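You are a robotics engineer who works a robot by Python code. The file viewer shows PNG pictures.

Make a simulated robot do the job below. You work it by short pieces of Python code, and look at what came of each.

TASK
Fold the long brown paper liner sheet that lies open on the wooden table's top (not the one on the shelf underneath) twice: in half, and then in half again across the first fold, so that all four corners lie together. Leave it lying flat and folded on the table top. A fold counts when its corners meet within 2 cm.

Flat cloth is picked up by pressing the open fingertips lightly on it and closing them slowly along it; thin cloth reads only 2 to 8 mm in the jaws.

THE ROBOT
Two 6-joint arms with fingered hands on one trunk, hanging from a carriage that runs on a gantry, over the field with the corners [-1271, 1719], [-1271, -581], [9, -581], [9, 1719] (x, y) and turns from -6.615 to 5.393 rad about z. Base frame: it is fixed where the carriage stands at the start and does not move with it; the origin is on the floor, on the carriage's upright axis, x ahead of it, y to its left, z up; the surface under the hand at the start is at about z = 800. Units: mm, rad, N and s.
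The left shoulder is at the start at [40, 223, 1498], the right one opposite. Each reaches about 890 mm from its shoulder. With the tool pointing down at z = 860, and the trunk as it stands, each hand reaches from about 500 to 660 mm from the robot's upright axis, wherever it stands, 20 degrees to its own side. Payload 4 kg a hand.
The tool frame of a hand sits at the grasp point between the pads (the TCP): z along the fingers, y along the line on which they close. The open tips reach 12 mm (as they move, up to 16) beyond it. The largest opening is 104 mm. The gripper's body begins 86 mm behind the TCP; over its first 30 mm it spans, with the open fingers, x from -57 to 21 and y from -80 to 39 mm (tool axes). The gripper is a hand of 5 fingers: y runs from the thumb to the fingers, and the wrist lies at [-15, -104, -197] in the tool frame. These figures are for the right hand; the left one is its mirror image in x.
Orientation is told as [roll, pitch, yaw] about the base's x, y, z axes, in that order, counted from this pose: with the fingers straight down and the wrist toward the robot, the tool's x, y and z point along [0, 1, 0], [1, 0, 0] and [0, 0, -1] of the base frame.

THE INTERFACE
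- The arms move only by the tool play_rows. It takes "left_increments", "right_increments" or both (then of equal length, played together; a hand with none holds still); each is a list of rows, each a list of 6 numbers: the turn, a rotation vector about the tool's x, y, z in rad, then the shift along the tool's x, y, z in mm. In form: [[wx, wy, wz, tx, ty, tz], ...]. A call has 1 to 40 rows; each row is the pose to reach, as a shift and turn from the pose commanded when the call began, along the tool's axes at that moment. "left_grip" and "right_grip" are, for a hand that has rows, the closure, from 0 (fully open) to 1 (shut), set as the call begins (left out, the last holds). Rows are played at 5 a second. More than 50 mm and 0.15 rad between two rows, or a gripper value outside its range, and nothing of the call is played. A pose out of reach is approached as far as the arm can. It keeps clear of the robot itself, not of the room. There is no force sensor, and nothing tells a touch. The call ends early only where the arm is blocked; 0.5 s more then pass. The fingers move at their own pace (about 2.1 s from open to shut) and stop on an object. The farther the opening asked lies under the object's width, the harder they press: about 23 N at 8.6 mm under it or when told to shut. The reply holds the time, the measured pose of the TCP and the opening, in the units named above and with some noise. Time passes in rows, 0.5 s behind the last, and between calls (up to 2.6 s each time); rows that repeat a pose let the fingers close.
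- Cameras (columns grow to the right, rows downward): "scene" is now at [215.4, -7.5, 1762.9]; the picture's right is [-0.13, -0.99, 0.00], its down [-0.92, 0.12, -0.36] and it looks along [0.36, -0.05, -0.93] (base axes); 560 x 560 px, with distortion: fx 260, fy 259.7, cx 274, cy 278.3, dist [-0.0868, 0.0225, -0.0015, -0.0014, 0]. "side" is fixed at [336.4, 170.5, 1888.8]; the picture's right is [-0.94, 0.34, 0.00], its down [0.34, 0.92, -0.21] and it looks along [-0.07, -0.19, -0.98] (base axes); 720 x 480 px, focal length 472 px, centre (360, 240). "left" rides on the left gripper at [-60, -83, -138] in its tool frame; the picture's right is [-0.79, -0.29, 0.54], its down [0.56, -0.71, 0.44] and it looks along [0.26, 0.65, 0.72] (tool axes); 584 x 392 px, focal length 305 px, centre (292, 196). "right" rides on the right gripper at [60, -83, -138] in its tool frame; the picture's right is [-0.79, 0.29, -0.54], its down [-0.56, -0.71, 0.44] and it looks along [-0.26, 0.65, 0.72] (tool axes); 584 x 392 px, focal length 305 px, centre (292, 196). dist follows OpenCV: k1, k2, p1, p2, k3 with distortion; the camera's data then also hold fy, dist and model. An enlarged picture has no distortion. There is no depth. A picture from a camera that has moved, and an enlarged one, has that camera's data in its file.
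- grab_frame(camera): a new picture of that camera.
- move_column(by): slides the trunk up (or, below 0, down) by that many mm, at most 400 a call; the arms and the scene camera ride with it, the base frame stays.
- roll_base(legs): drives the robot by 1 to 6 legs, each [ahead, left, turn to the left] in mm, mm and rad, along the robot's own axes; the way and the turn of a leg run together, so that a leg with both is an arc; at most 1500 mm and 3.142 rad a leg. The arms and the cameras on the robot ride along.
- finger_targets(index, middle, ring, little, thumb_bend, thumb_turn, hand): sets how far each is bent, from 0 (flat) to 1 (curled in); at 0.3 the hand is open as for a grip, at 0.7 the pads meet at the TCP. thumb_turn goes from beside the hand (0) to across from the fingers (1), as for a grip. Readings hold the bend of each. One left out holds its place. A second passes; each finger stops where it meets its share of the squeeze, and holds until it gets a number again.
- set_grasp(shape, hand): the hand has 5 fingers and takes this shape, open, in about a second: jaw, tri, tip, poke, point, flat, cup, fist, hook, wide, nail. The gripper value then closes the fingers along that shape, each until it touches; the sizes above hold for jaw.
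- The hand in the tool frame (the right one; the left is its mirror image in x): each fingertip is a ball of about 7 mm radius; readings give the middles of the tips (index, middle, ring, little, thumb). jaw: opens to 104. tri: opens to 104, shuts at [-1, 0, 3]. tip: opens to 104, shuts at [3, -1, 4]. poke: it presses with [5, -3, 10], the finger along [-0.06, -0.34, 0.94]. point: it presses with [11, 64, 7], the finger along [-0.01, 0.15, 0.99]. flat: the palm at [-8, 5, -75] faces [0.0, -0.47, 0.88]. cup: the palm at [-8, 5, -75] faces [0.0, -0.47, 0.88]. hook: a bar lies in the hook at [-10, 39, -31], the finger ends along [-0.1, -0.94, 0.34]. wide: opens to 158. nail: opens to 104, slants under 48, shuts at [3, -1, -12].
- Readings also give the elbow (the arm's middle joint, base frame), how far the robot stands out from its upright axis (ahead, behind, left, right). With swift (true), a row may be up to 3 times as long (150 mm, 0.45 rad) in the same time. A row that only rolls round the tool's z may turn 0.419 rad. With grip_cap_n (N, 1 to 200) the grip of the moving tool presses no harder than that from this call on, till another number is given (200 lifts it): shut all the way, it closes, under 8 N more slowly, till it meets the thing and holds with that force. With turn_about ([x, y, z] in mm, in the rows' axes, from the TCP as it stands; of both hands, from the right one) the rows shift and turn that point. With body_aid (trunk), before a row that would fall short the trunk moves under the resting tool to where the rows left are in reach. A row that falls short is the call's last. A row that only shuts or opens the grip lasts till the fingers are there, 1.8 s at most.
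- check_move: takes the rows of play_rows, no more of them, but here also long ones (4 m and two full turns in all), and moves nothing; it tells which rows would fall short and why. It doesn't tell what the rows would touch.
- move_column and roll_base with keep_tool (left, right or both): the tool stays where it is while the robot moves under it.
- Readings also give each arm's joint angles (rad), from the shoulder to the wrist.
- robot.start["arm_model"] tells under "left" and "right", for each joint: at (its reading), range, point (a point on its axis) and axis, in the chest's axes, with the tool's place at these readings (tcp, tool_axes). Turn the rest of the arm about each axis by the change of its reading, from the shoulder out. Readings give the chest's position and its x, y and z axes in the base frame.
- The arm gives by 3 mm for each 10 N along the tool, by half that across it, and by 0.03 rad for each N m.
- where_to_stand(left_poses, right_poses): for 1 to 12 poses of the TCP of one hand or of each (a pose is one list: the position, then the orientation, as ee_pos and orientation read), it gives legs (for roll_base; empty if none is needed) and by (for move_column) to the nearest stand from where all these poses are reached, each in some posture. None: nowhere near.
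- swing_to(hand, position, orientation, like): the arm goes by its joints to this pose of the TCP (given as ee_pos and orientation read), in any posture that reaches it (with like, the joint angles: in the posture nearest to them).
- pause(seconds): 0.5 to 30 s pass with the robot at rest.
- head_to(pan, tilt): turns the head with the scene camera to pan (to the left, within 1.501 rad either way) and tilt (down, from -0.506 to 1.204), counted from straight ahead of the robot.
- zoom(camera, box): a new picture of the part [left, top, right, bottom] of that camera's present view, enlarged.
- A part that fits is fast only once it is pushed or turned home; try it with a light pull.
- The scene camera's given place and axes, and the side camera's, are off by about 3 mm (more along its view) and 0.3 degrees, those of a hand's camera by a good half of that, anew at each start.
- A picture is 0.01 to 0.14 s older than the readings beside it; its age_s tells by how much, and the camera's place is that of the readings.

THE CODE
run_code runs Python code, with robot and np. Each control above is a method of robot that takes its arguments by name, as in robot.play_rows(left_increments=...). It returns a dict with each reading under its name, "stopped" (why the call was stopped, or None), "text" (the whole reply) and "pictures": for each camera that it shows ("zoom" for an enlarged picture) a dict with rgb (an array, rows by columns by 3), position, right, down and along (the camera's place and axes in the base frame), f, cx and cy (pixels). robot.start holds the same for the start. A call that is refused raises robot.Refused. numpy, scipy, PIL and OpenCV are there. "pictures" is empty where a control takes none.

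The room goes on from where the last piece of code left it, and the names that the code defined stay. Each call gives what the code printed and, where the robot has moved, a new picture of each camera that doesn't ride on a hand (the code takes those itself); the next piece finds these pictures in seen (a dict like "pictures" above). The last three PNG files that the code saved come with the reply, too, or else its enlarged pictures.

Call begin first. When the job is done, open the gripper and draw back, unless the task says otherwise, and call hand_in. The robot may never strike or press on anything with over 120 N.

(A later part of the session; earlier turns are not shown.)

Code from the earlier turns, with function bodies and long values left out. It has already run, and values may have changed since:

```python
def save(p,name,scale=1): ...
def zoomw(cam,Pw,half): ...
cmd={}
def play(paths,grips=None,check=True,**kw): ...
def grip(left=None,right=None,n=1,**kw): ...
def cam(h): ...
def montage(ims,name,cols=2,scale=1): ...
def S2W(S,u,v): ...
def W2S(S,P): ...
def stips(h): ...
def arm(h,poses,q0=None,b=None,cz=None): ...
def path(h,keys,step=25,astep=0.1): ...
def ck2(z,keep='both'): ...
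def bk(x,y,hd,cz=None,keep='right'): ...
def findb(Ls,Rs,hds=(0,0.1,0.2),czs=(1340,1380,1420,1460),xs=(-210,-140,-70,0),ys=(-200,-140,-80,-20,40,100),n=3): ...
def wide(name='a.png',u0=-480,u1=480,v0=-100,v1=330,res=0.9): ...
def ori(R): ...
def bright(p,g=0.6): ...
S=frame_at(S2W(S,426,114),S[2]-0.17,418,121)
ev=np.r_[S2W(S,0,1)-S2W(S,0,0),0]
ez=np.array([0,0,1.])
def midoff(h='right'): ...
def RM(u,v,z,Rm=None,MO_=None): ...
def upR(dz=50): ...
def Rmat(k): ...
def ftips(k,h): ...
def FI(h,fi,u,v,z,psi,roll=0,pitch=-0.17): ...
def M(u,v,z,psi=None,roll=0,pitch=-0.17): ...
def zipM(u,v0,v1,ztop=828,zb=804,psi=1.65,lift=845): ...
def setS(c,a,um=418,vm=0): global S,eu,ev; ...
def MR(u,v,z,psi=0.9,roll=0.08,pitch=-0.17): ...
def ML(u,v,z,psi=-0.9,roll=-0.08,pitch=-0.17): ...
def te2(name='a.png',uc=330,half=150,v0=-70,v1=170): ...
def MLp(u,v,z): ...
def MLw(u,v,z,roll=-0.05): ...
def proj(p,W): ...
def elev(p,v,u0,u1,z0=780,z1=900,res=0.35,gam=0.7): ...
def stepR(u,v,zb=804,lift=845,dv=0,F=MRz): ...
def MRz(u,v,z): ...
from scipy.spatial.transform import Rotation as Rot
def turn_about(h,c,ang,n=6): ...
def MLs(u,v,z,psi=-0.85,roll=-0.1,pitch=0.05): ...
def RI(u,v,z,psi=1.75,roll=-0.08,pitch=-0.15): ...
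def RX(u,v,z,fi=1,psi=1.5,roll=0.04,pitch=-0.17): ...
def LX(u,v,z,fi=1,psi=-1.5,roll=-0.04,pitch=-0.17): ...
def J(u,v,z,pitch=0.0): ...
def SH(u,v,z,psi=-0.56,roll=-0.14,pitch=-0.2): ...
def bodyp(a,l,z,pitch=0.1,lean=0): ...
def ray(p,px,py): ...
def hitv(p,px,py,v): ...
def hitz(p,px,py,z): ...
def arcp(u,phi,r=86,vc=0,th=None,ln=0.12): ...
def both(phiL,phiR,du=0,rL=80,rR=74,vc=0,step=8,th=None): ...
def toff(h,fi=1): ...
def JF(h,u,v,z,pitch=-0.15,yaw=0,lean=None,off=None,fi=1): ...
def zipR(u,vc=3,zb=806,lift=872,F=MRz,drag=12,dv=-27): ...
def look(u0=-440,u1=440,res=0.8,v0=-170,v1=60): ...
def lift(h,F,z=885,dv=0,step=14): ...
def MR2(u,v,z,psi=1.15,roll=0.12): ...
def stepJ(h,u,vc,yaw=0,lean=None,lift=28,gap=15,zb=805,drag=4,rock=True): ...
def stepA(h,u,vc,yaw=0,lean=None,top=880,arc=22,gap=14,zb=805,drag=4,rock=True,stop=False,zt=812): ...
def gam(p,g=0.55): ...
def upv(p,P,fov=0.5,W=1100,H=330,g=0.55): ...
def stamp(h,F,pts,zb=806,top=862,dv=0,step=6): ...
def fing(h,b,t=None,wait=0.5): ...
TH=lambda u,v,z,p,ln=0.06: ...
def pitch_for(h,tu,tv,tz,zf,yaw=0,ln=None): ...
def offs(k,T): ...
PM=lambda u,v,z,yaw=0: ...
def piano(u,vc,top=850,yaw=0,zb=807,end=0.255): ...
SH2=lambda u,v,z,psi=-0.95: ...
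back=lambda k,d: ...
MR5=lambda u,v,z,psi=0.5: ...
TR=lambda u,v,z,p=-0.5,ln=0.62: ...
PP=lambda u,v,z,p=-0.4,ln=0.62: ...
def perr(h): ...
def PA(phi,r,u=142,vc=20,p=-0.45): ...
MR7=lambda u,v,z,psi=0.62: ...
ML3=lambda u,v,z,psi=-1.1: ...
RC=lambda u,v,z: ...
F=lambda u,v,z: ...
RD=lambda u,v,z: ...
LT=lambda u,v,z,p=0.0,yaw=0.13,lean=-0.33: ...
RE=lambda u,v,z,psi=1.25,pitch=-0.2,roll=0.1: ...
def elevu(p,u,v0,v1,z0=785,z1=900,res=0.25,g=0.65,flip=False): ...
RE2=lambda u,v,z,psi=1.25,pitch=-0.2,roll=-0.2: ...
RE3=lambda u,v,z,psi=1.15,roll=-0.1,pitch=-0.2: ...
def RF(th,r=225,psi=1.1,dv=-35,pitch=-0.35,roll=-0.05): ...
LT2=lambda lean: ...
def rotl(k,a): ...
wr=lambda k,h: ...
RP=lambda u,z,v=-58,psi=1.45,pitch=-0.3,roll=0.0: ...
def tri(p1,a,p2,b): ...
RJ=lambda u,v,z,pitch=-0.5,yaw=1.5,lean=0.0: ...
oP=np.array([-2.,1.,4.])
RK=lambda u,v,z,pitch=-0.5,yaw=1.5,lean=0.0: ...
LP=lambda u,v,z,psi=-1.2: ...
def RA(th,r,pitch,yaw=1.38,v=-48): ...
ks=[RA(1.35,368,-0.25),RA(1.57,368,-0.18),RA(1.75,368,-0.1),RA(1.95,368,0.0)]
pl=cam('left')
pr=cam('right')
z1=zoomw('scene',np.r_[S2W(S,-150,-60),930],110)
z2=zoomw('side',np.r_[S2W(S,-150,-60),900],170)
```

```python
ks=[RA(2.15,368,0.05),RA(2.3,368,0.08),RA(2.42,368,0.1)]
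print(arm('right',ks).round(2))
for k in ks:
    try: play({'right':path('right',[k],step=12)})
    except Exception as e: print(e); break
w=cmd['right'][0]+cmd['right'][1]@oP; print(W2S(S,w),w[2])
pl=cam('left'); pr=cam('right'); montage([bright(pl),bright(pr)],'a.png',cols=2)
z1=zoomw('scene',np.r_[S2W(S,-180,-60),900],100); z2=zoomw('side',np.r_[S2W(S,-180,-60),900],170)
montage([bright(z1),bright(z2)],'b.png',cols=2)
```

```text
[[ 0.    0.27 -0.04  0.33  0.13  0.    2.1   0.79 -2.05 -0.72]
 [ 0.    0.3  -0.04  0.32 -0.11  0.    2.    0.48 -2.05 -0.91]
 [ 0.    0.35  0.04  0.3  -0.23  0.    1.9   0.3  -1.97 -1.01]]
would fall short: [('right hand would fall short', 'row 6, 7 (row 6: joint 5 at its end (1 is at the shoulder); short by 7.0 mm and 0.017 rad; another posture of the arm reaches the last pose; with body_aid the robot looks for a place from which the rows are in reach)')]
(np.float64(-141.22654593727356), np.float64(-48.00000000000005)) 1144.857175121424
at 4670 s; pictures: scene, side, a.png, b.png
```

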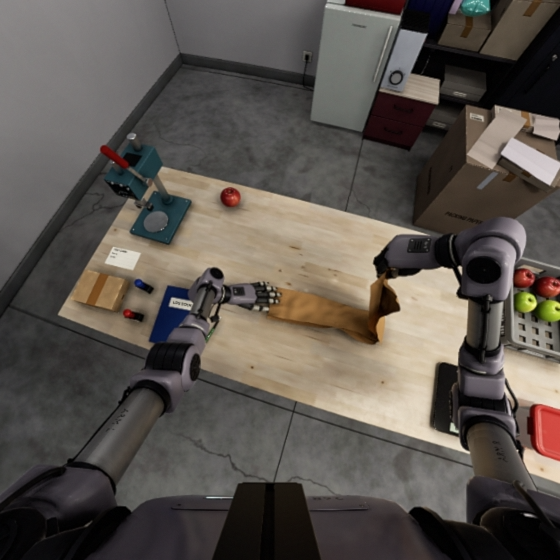

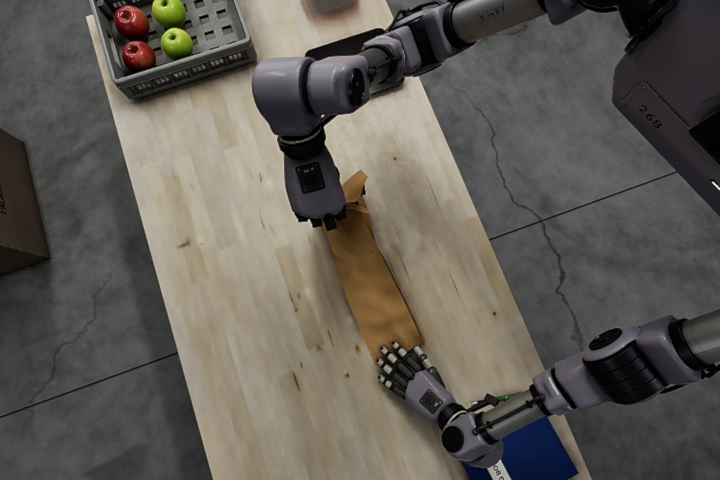

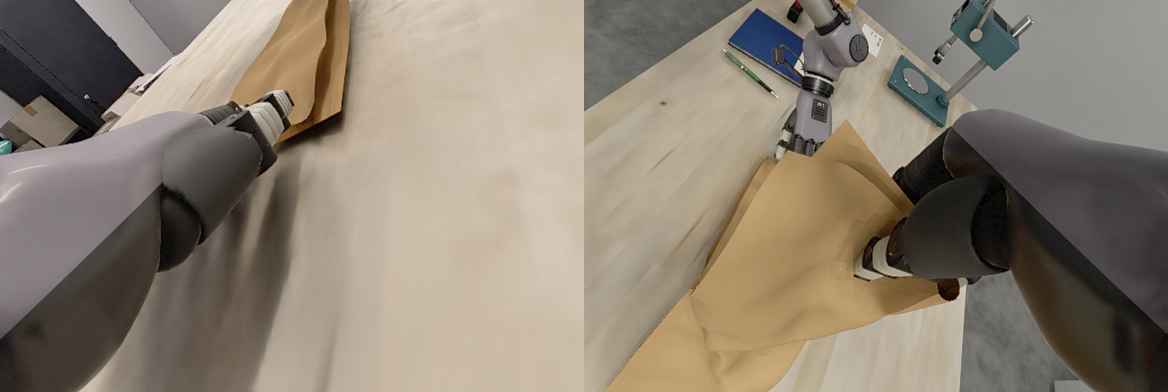

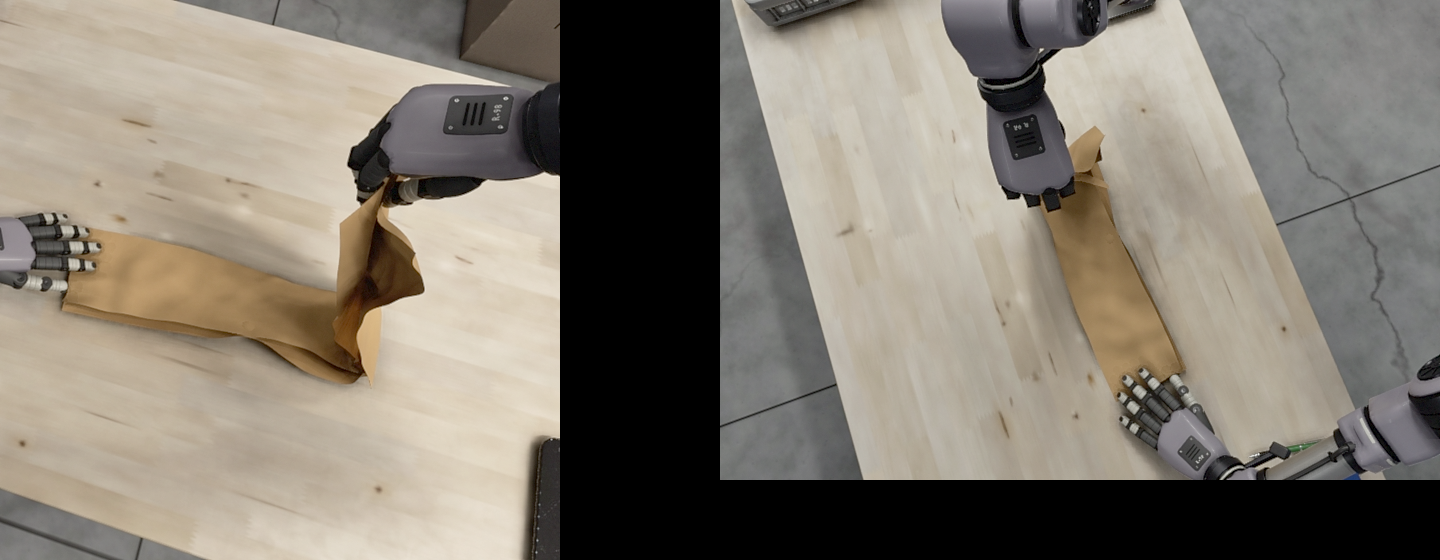

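```python
def RA(th,r,pitch,yaw=1.38,v=-48,lean=0): return RK(-5+r*np.cos(th),v,803+r*np.sin(th),pitch,yaw,lean)
for p_,y_,l_ in ((-0.1,1.38,0),(-0.15,1.38,0),(0,1.38,0.12),(0,1.38,-0.12),(0,1.55,0),(0,1.2,0)):
    print(p_,y_,l_); print(arm('right',[RA(t,366,p_,y_,lean=l_) for t in (2.05,2.15,2.3,2.45,2.55)]).round(2)[:,[2,4,8]].T)
```

```text
-0.1 1.38 0
[[ 0.27  0.18  0.14  0.2   0.24]
 [ 0.48  0.3   0.07 -0.09 -0.16]
 [-1.74 -1.82 -1.86 -1.81 -1.74]]
-0.15 1.38 0
[[ 0.36  0.26  0.21  0.24  0.28]
 [ 0.54  0.35  0.12 -0.05 -0.12]
 [-1.65 -1.74 -1.8  -1.76 -1.7 ]]
0 1.38 0.12
[[ 0.05 -0.   -0.    0.07  0.16]
 [ 0.38  0.22  0.02 -0.12 -0.18]
 [-1.96 -2.01 -2.01 -1.93 -1.85]]
0 1.38 -0.12
[[ 0.14  0.07  0.08  0.18  0.12]
 [ 0.35  0.15 -0.08 -0.22 -0.28]
 [-1.87 -1.94 -1.93 -1.82 -1.73]]
0 1.55 0
[[ 0.02 -0.03 -0.03  0.05  0.13]
 [ 0.37  0.2  -0.   -0.14 -0.2 ]
 [-1.98 -2.04 -2.04 -1.96 -1.87]]
0 1.2 0
[[ 0.14  0.08  0.09  0.19  0.13]
 [ 0.35  0.15 -0.07 -0.21 -0.27]
 [-1.87 -1.93 -1.92 -1.81 -1.71]]
at 4670 s; pictures: none, as the robot has not moved
```

```python
ks=[RA(2.05,366,-0.08),RA(2.2,366,-0.1),RA(2.35,366,-0.08),RA(2.5,366,-0.03)]
for k in ks:
    try: play({'right':path('right',[k],step=12)})
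    except Exception as e: print(e); break
w=cmd['right'][0]+cmd['right'][1]@oP; print(W2S(S,w),w[2])
pl=cam('left'); pr=cam('right'); montage([bright(pl),bright(pr)],'a.png',cols=2)
z1=zoomw('scene',np.r_[S2W(S,-180,-60),900],100); z2=zoomw('side',np.r_[S2W(S,-180,-60),900],170)
montage([bright(z1),bright(z2)],'b.png',cols=2)
```

```text
(np.float64(-298.21856329017766), np.float64(-48.000000000000014)) 1022.0408047420481
at 4676 s; pictures: scene, side, a.png, b.png
```

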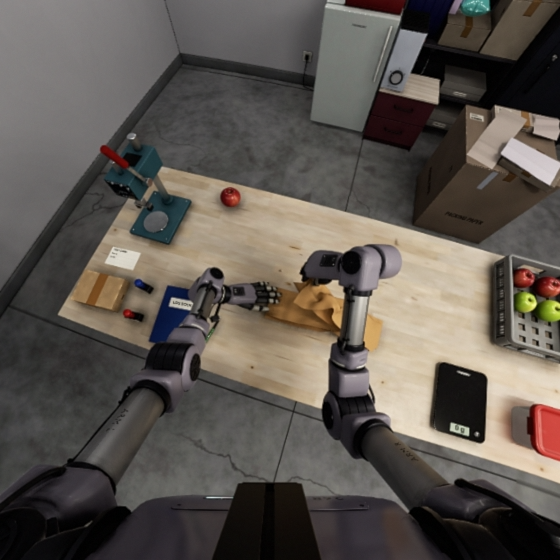

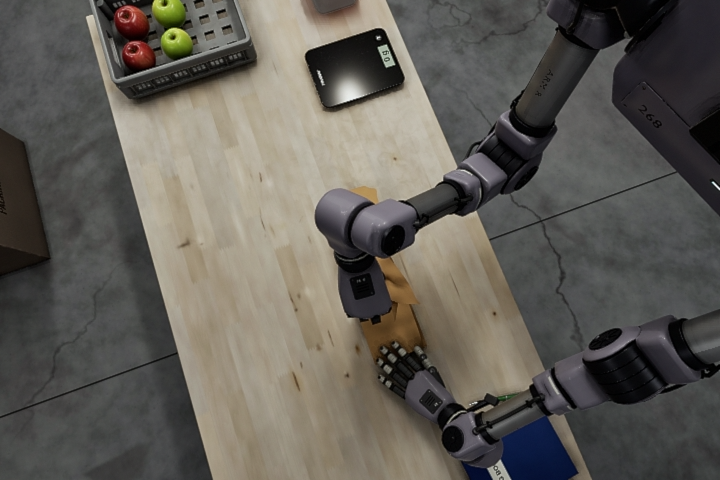

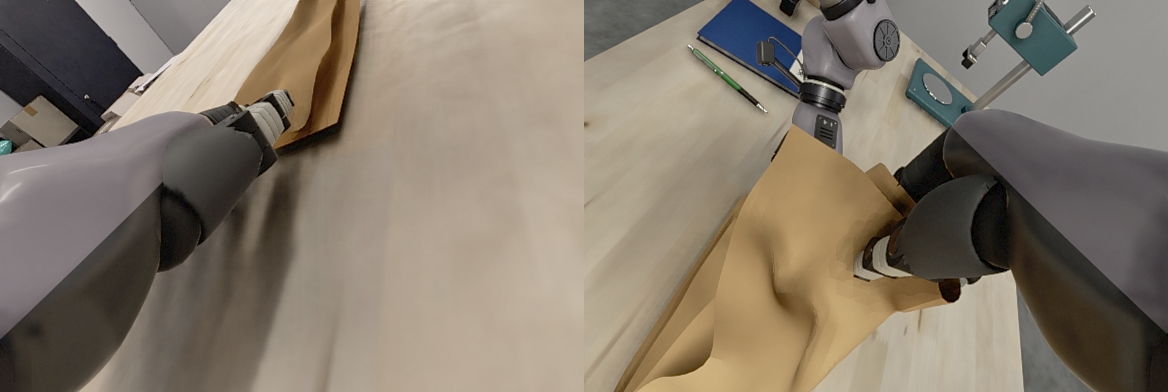

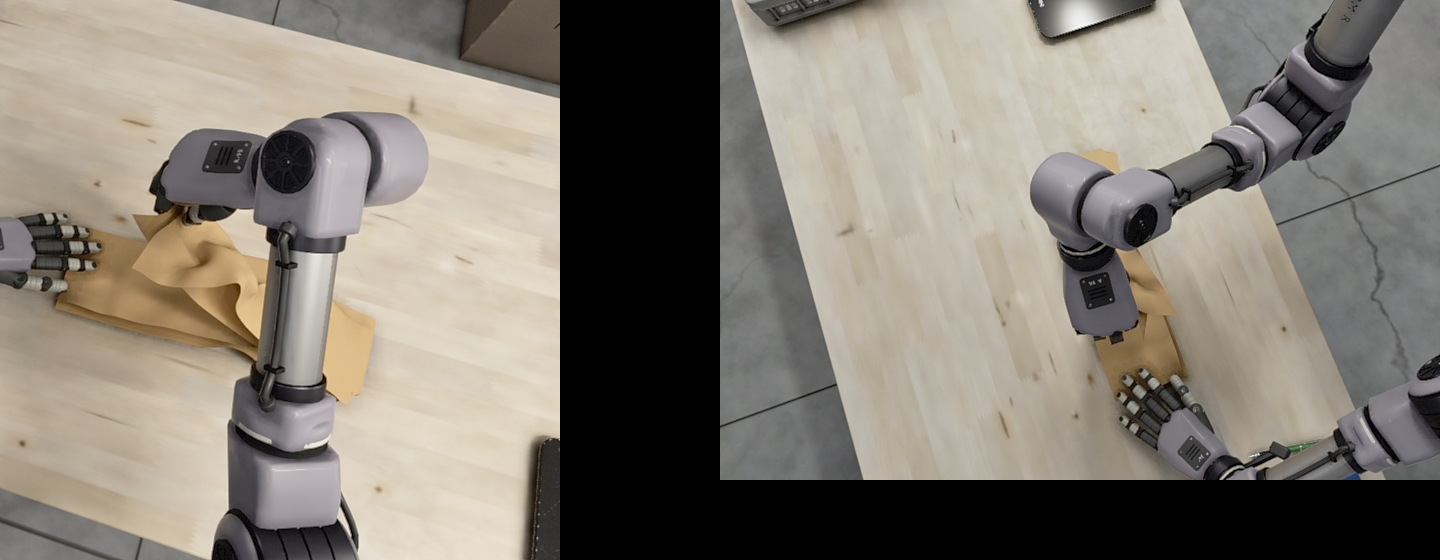

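```python
play({'left':path('left',[LP(-398,-30,830),LP(-430,-40,880),LP(-470,-80,950,-1.0)],step=10)})
play({'left':path('left',[bodyp(400,330,1050,-0.1,-0.1)],step=22)})
Rs=[cmd['right'],RA(2.5,372,0.6),RA(2.7,372,0.85),RA(2.95,372,1.05)]
print([wr(k,'right') for k in Rs])
b=findb([],Rs,hds=(0.3,0.55,0.8,1.05),czs=(1440,),xs=(-200,-140,-80,-20),ys=(100,170,240,310,380,450),n=6)
z1=zoomw('scene',np.r_[S2W(S,-180,-60),900],100); z2=zoomw('side',np.r_[S2W(S,-180,-60),900],170)
montage([bright(z1),bright(z2)],'b.png',cols=2)
```

```text
[array([-187.,  -56., 1220.]), array([-327.,  -30., 1251.]), array([-419.,  -20., 1174.]), array([-488.,  -12., 1065.])]
(-0.01, 0.3, 1440, -200, 450, [], [0.0, 0.14, 0.06, 0.02, 1.3, 1104.32, -1.05])
(-0.04, 0.3, 1440, -200, 380, [], [0.0, 0.2, -0.04, -0.12, 1.21, 1107.05, -1.18])
at 4683 s; pictures: scene, side, b.png
```

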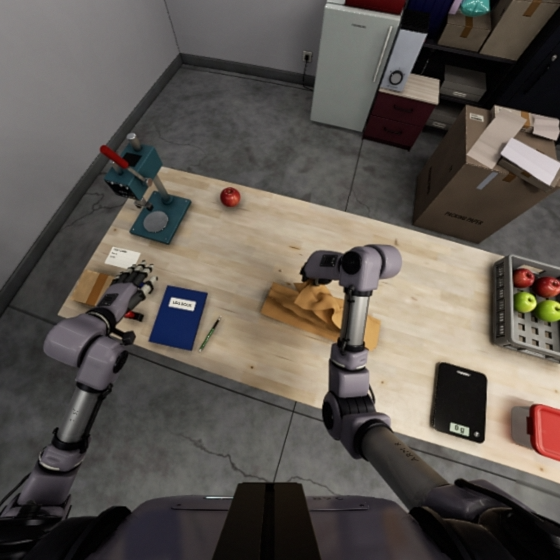

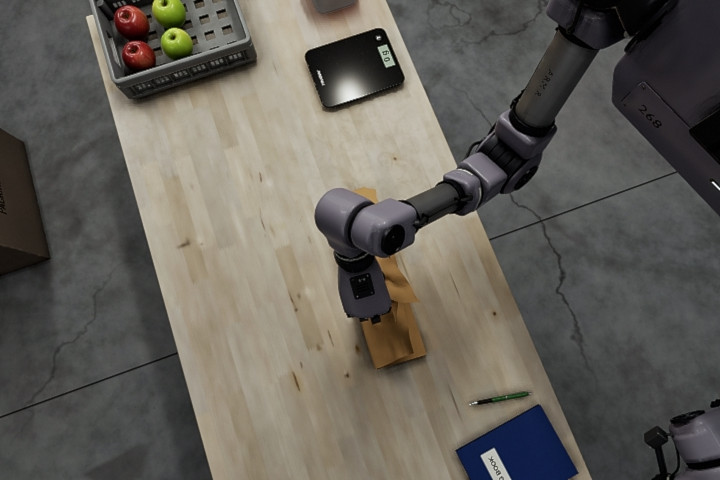

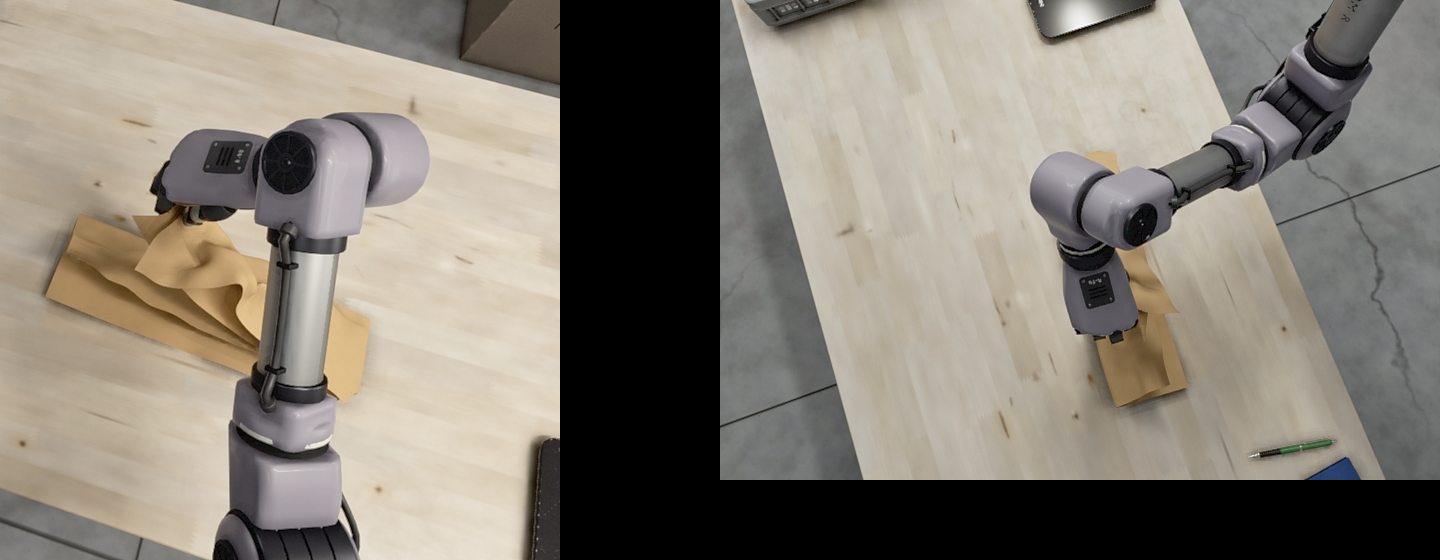

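```python
try: play({'left':path('left',[bodyp(340,300,1020,0.1,-0.1)],step=22)})
except Exception as e: print(e)
bk(-200,430,0.3,keep='right')
ks=[RA(2.5,370,0.3),RA(2.52,374,0.6),RA(2.62,376,0.8)]
print(arm('right',ks).round(2))
play({'right':path('right',ks,step=12,astep=0.07)})
pr=cam('right'); save(bright(pr),'a.png')
z1=zoomw('scene',np.r_[S2W(S,-200,-60),880],90); z2=zoomw('side',np.r_[S2W(S,-200,-60),880],170)
montage([bright(z1),bright(z2)],'b.png',cols=2)
```

```text
[-197.8, 428.9, 0.302] None [-300.5  -46.5 1027.2] [-1037.9  -198.9  1020.4]
[[ 0.    0.19  0.54 -0.13  1.01  0.    1.97  1.26 -1.43 -0.88]
 [ 0.    0.25  0.07  0.05  0.58  0.    1.98  0.67 -1.93 -0.96]
 [ 0.    0.35  0.01  0.13  0.25  0.    1.82  0.11 -2.   -1.21]]
at 4698 s; pictures: scene, side, a.png, b.png
```

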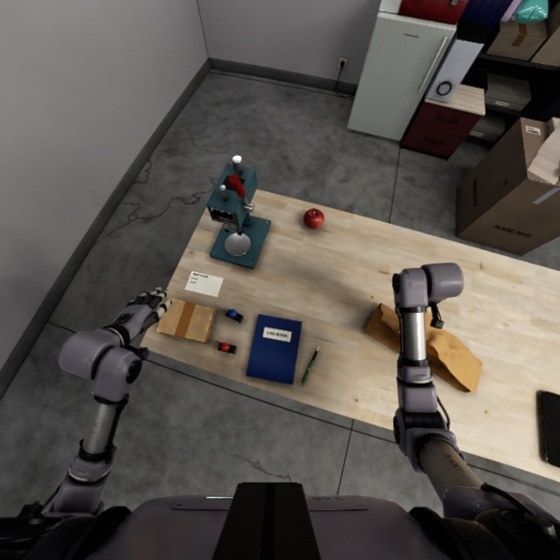

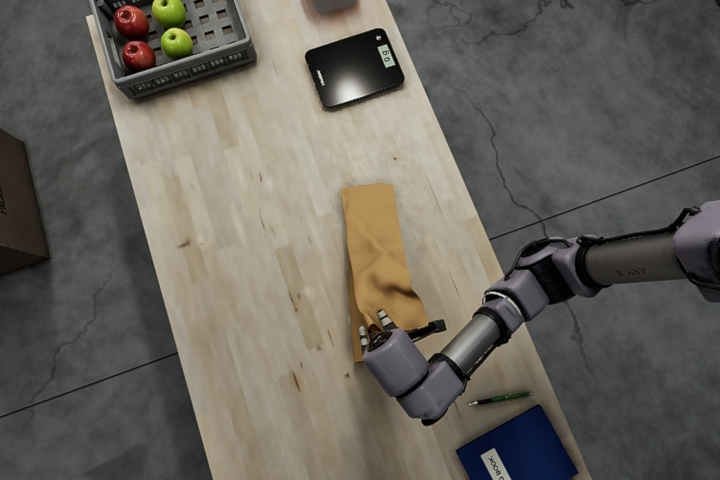

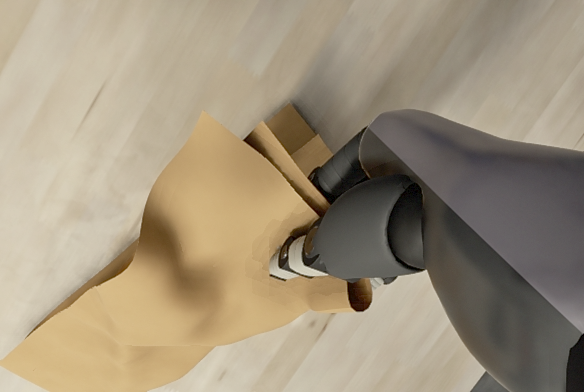

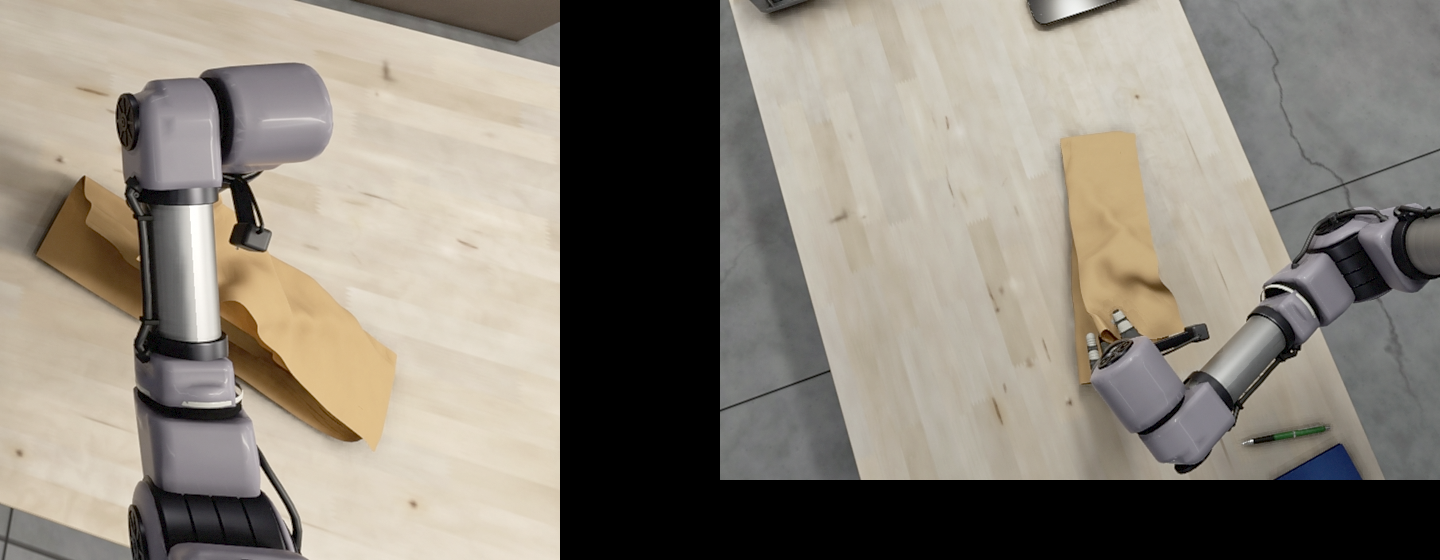

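```python
wide('w.png',-520,80,-240,110,res=0.65)
w=cmd['right'][0]+cmd['right'][1]@oP; print(W2S(S,w),w[2])
```

```text
(np.float64(-331.00204726362165), np.float64(-48.0)) 990.3463775468513
at 4698 s; pictures: w.png
```

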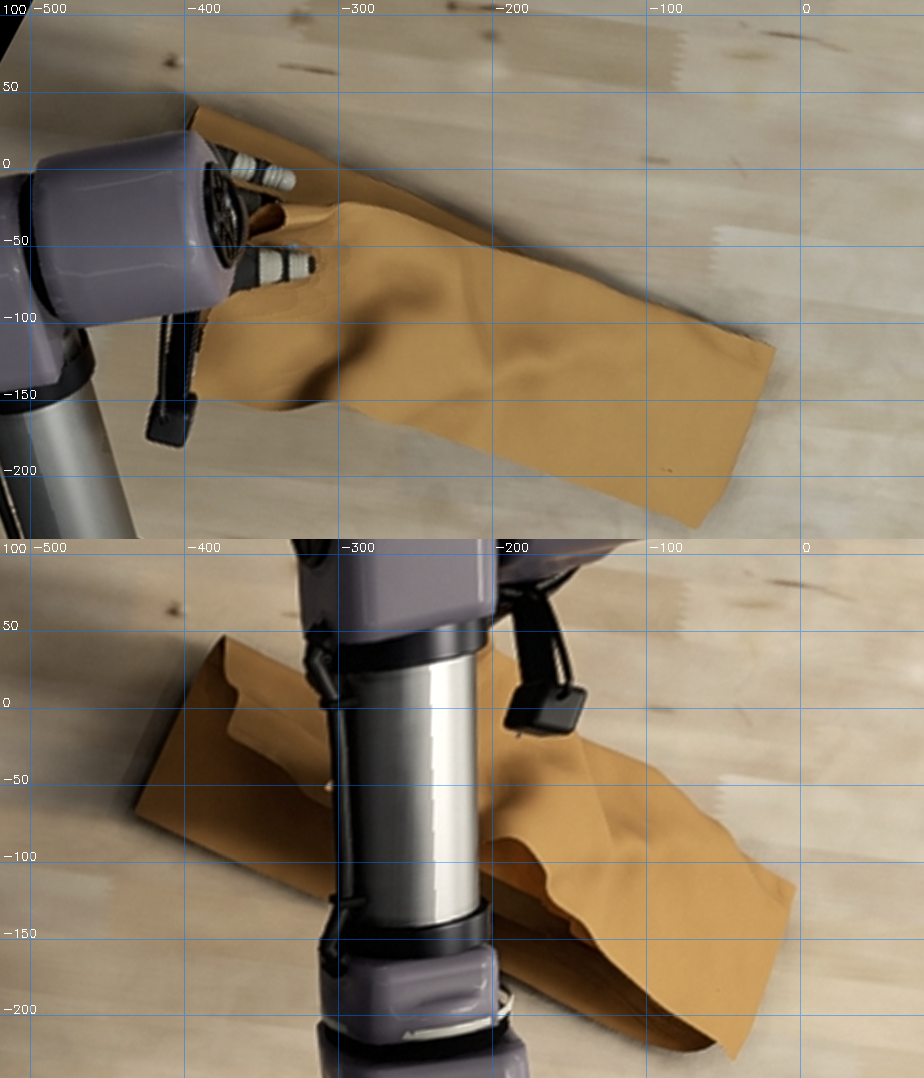

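```python
setS(S2W(S,-17,-116),S[2]-0.4,0,0); print(S)
w=cmd['right'][0]+cmd['right'][1]@oP; print(W2S(S,w),w[2])
Rc=cmd['right'][1].copy()
def RL(u,v,z,ph,yw=0):
    Rm=Rot.from_rotvec(ez*yw).as_matrix()@Rot.from_rotvec(-ev*ph).as_matrix()@Rc
    return (np.r_[S2W(S,u,v),z]-Rm@oP,Rm)
for ph in (0,0.15,0.3):
    ks=[RL(-345,-52,930,ph*0.6),RL(-365,-48,870,ph),RL(-368,-48,850,ph)]
    print(ph,arm('right',ks).round(2), wr(ks[-1],'right'))
```

```text
[ 258.974 -180.193   -0.265]
(np.float64(-315.6954850485605), np.float64(-59.6460091347259)) 990.3463775468513
0 [[ 0.    0.44  0.2   0.16  0.14  0.    1.59 -0.01 -1.81 -1.24]
 [ 0.    0.42  0.4   0.21  0.08  0.    1.35 -0.06 -1.61 -1.23]
 [ 0.    0.4   0.47  0.22  0.07  0.    1.27 -0.07 -1.54 -1.23]] [-440.  -50. 1065.]
0.15 [[ 0.    0.45  0.2   0.19  0.09  0.    1.52 -0.13 -1.81 -1.26]
 [ 0.    0.39  0.4   0.26  0.03  0.    1.21 -0.25 -1.61 -1.22]
 [ 0.    0.36  0.42  0.28  0.02  0.    1.12 -0.25 -1.54 -1.2 ]] [-472.  -50. 1052.]
0.3 [[ 0.    0.45  0.2   0.22  0.05  0.    1.44 -0.25 -1.81 -1.27]
 [ 0.    0.34  0.38  0.32 -0.02  0.    1.04 -0.41 -1.59 -1.17]
 [ 0.    0.3   0.38  0.35 -0.02  0.    0.94 -0.41 -1.52 -1.14]] [-501.  -50. 1034.]
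at 4698 s; pictures: none, as the robot has not moved
```

```python
play({'right':path('right',[RL(-335,-56,955,0.12),RL(-352,-52,915,0.28),RL(-363,-50,880,0.38)],step=8,astep=0.06)})
wide('w.png',-540,60,-220,90,res=0.65)
pr=cam('right'); save(bright(pr),'a.png')
```

```text
at 4704 s; pictures: scene, side, w.png, a.png
```

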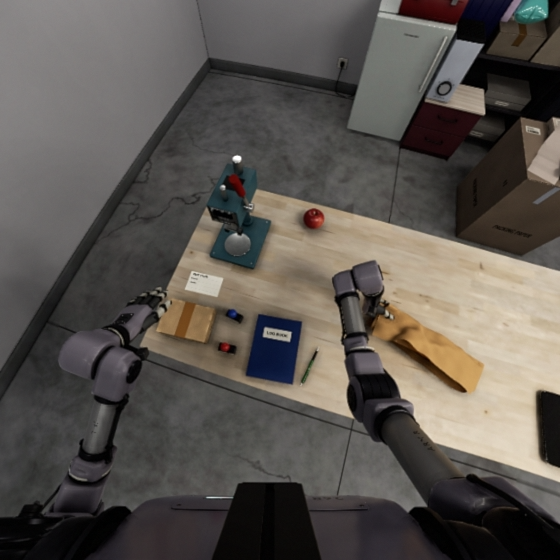

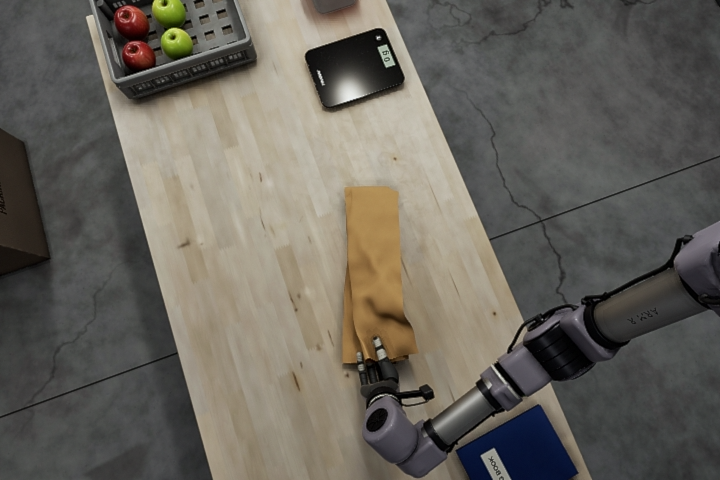

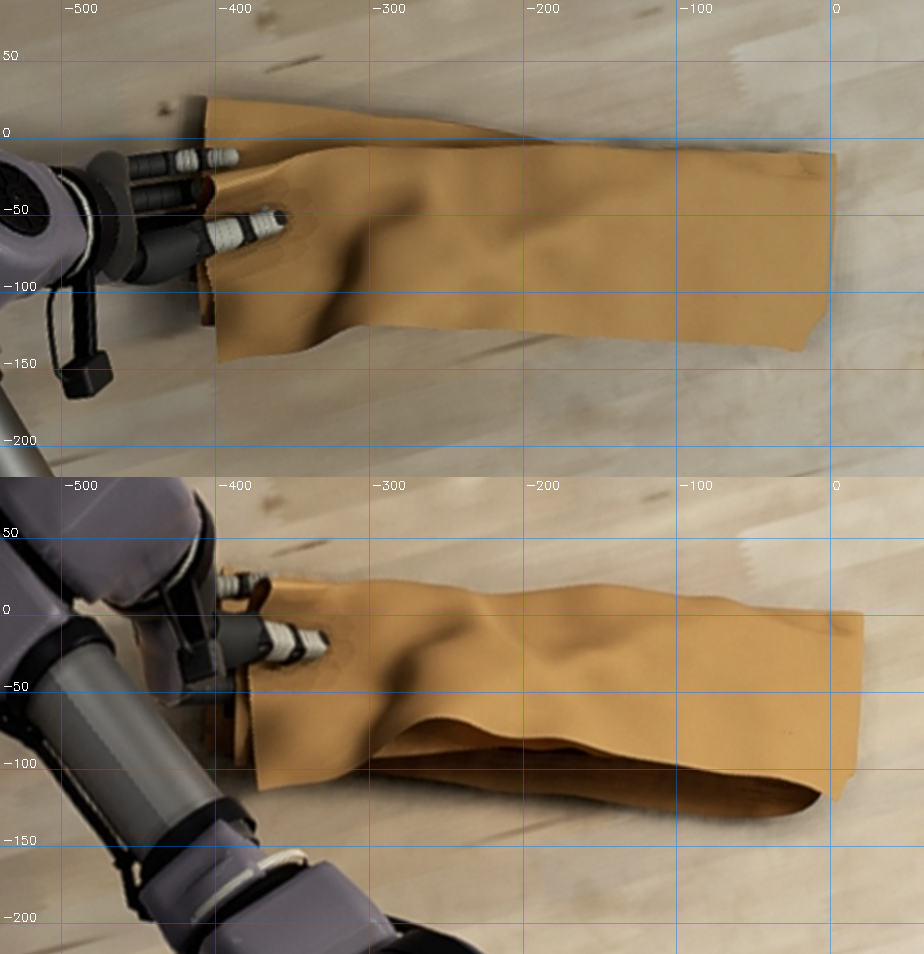

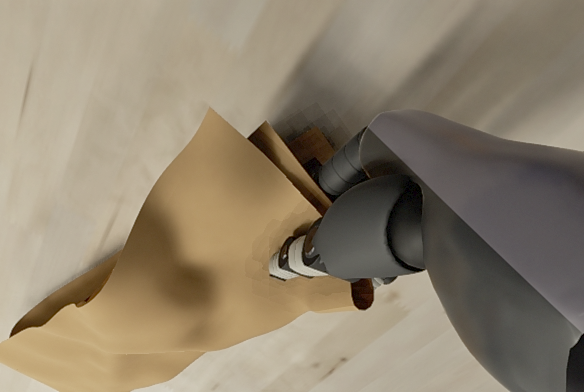

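```python
play({'right':path('right',[RL(-363,-25,885,0.4)],step=6)})
wide('w0.png',-540,60,-200,110,res=1.0)
grip(right=0.72,n=6,grip_cap_n=200)
print(stips('right'))
play({'right':path('right',[RL(-400,-22,880,0.4),RL(-440,-20,882,0.4),RL(-480,-20,930,0.3)],step=7)})
wide('w.png',-540,60,-200,110,res=0.65)
pr=cam('right'); save(bright(pr),'a.png')
```

```text
[[-367.0, -37.0, 864.0], [-369.0, -21.0, 862.0], [-377.0, -3.0, 863.0], [-392.0, 14.0, 866.0], [-353.0, -24.0, 906.0]]
at 4713 s; pictures: scene, side, w0.png, w.png, a.png
```

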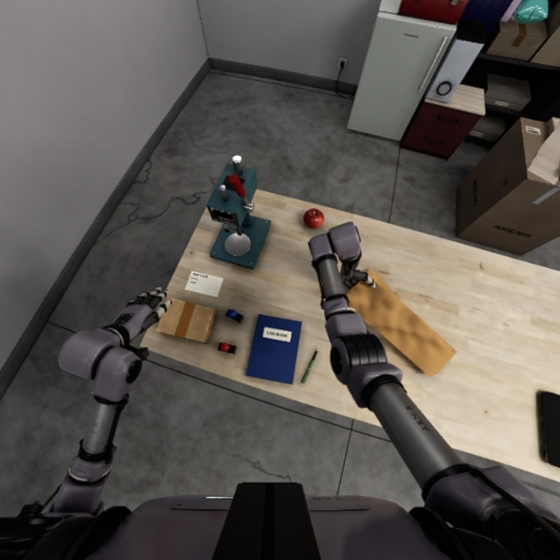

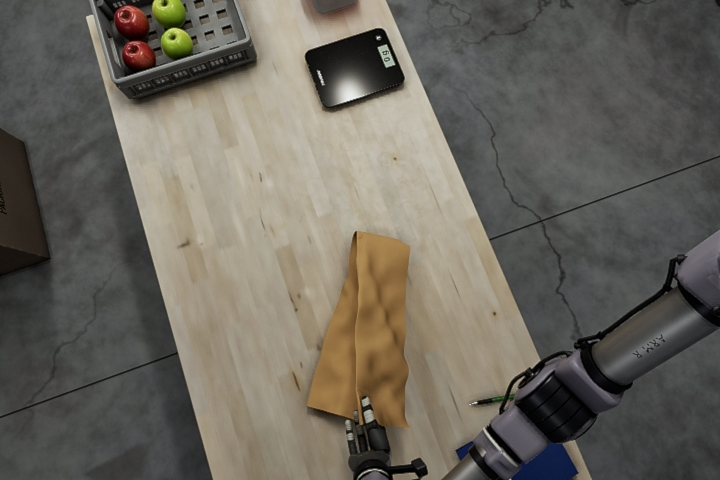

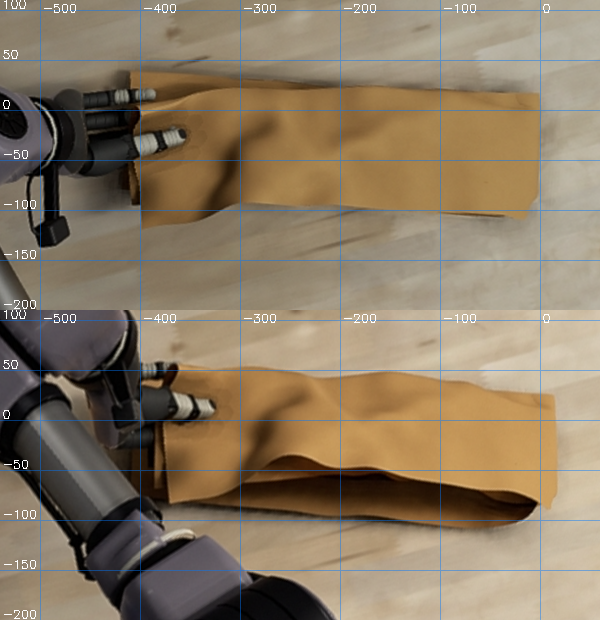

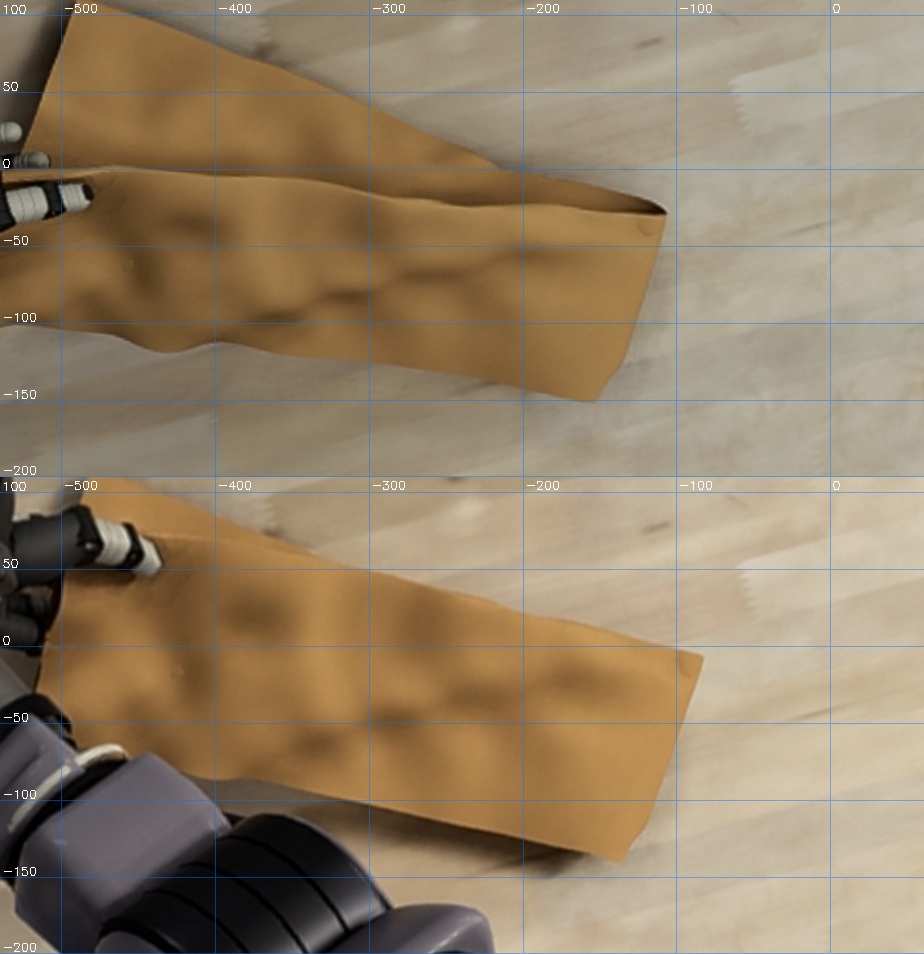

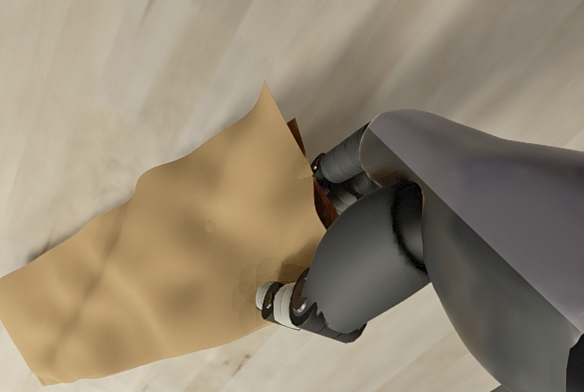

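```python
ks=[RL(-470,30,925,0.2),RL(-462,50,915,-0.1),RL(-455,55,915,-0.35)]
print(arm('right',ks).round(2))
play({'right':path('right',ks,step=8,astep=0.07)})
wide('w0.png',-600,0,-180,170,res=1.0)
grip(right=0.1,n=6)
print(stips('right'))
wide('w.png',-600,0,-180,170,res=0.75)
pr=cam('right'); save(bright(pr),'a.png')
```

```text
[[ 0.    0.18  0.33  0.73 -0.07  0.    0.61 -0.35 -1.53 -1.12]
 [ 0.    0.27  0.45  0.62  0.05  0.    0.9  -0.02 -1.52 -1.24]
 [ 0.    0.33  0.49  0.52  0.16  0.    1.11  0.3  -1.52 -1.28]]
[[-500.0, 33.0, 889.0], [-503.0, 53.0, 891.0], [-509.0, 73.0, 896.0], [-517.0, 93.0, 913.0], [-405.0, 59.0, 939.0]]
at 4719 s; pictures: scene, side, w0.png, w.png, a.png
```

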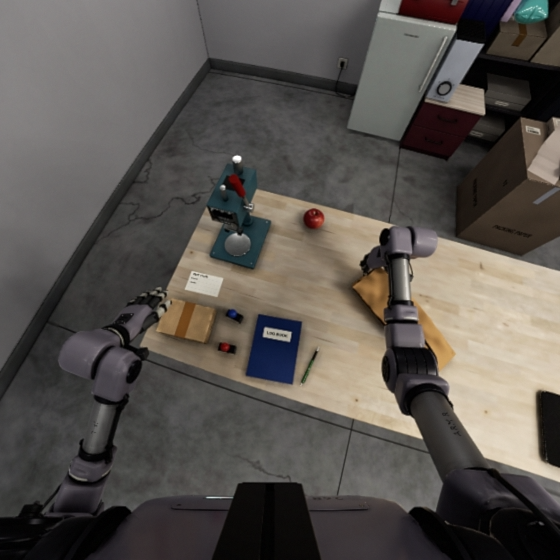

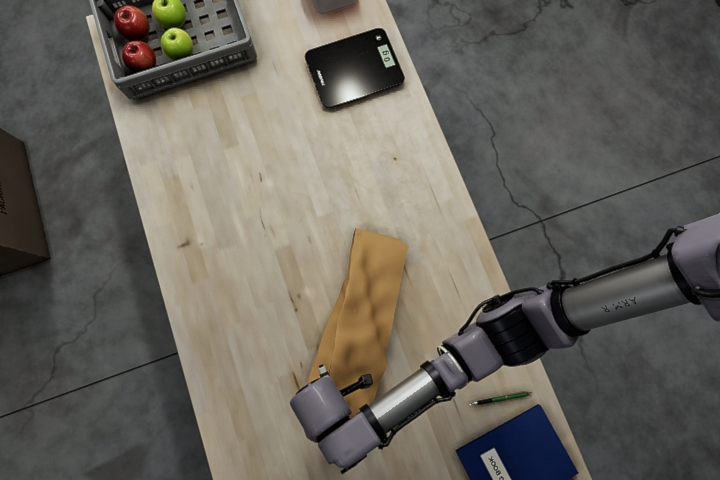

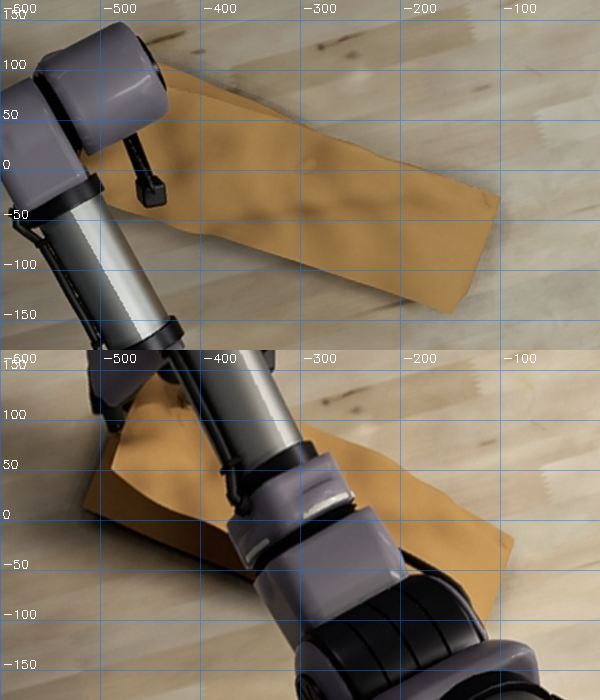

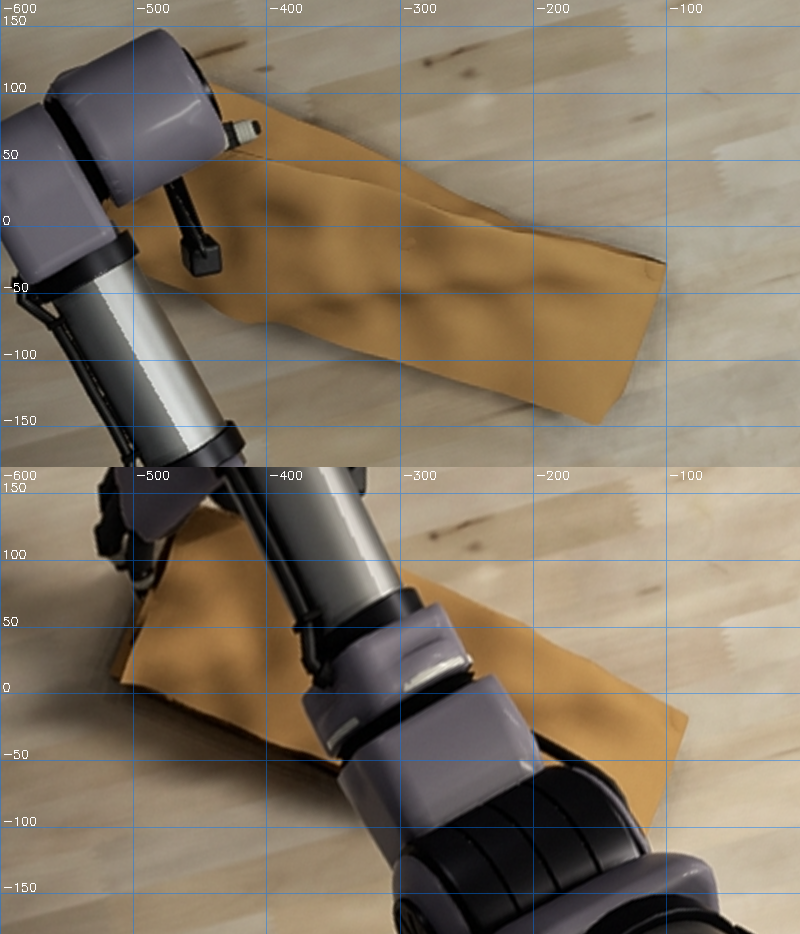

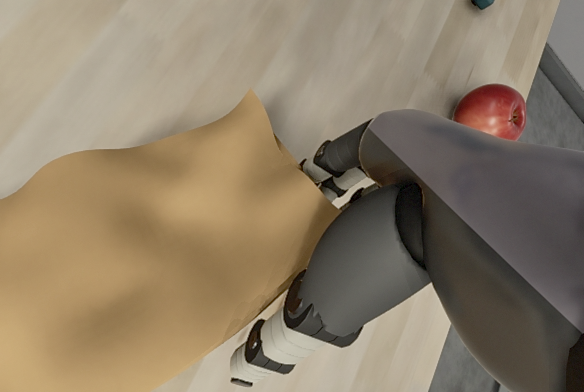

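```python
play({'right':path('right',[RL(-470,62,920,-0.5),RL(-480,62,960,-0.7),RL(-470,40,1020,-0.8)],step=10,astep=0.07)})
pr=cam('right'); a1=bright(pr)
play({'right':path('right',[bodyp(470,-230,1050,0.1,0.0)],step=22,astep=0.1)})
wide('w.png',-600,0,-180,170,res=0.7)
save(a1,'a.png')
```

```text
at 4726 s; pictures: scene, side, w.png, a.png
```

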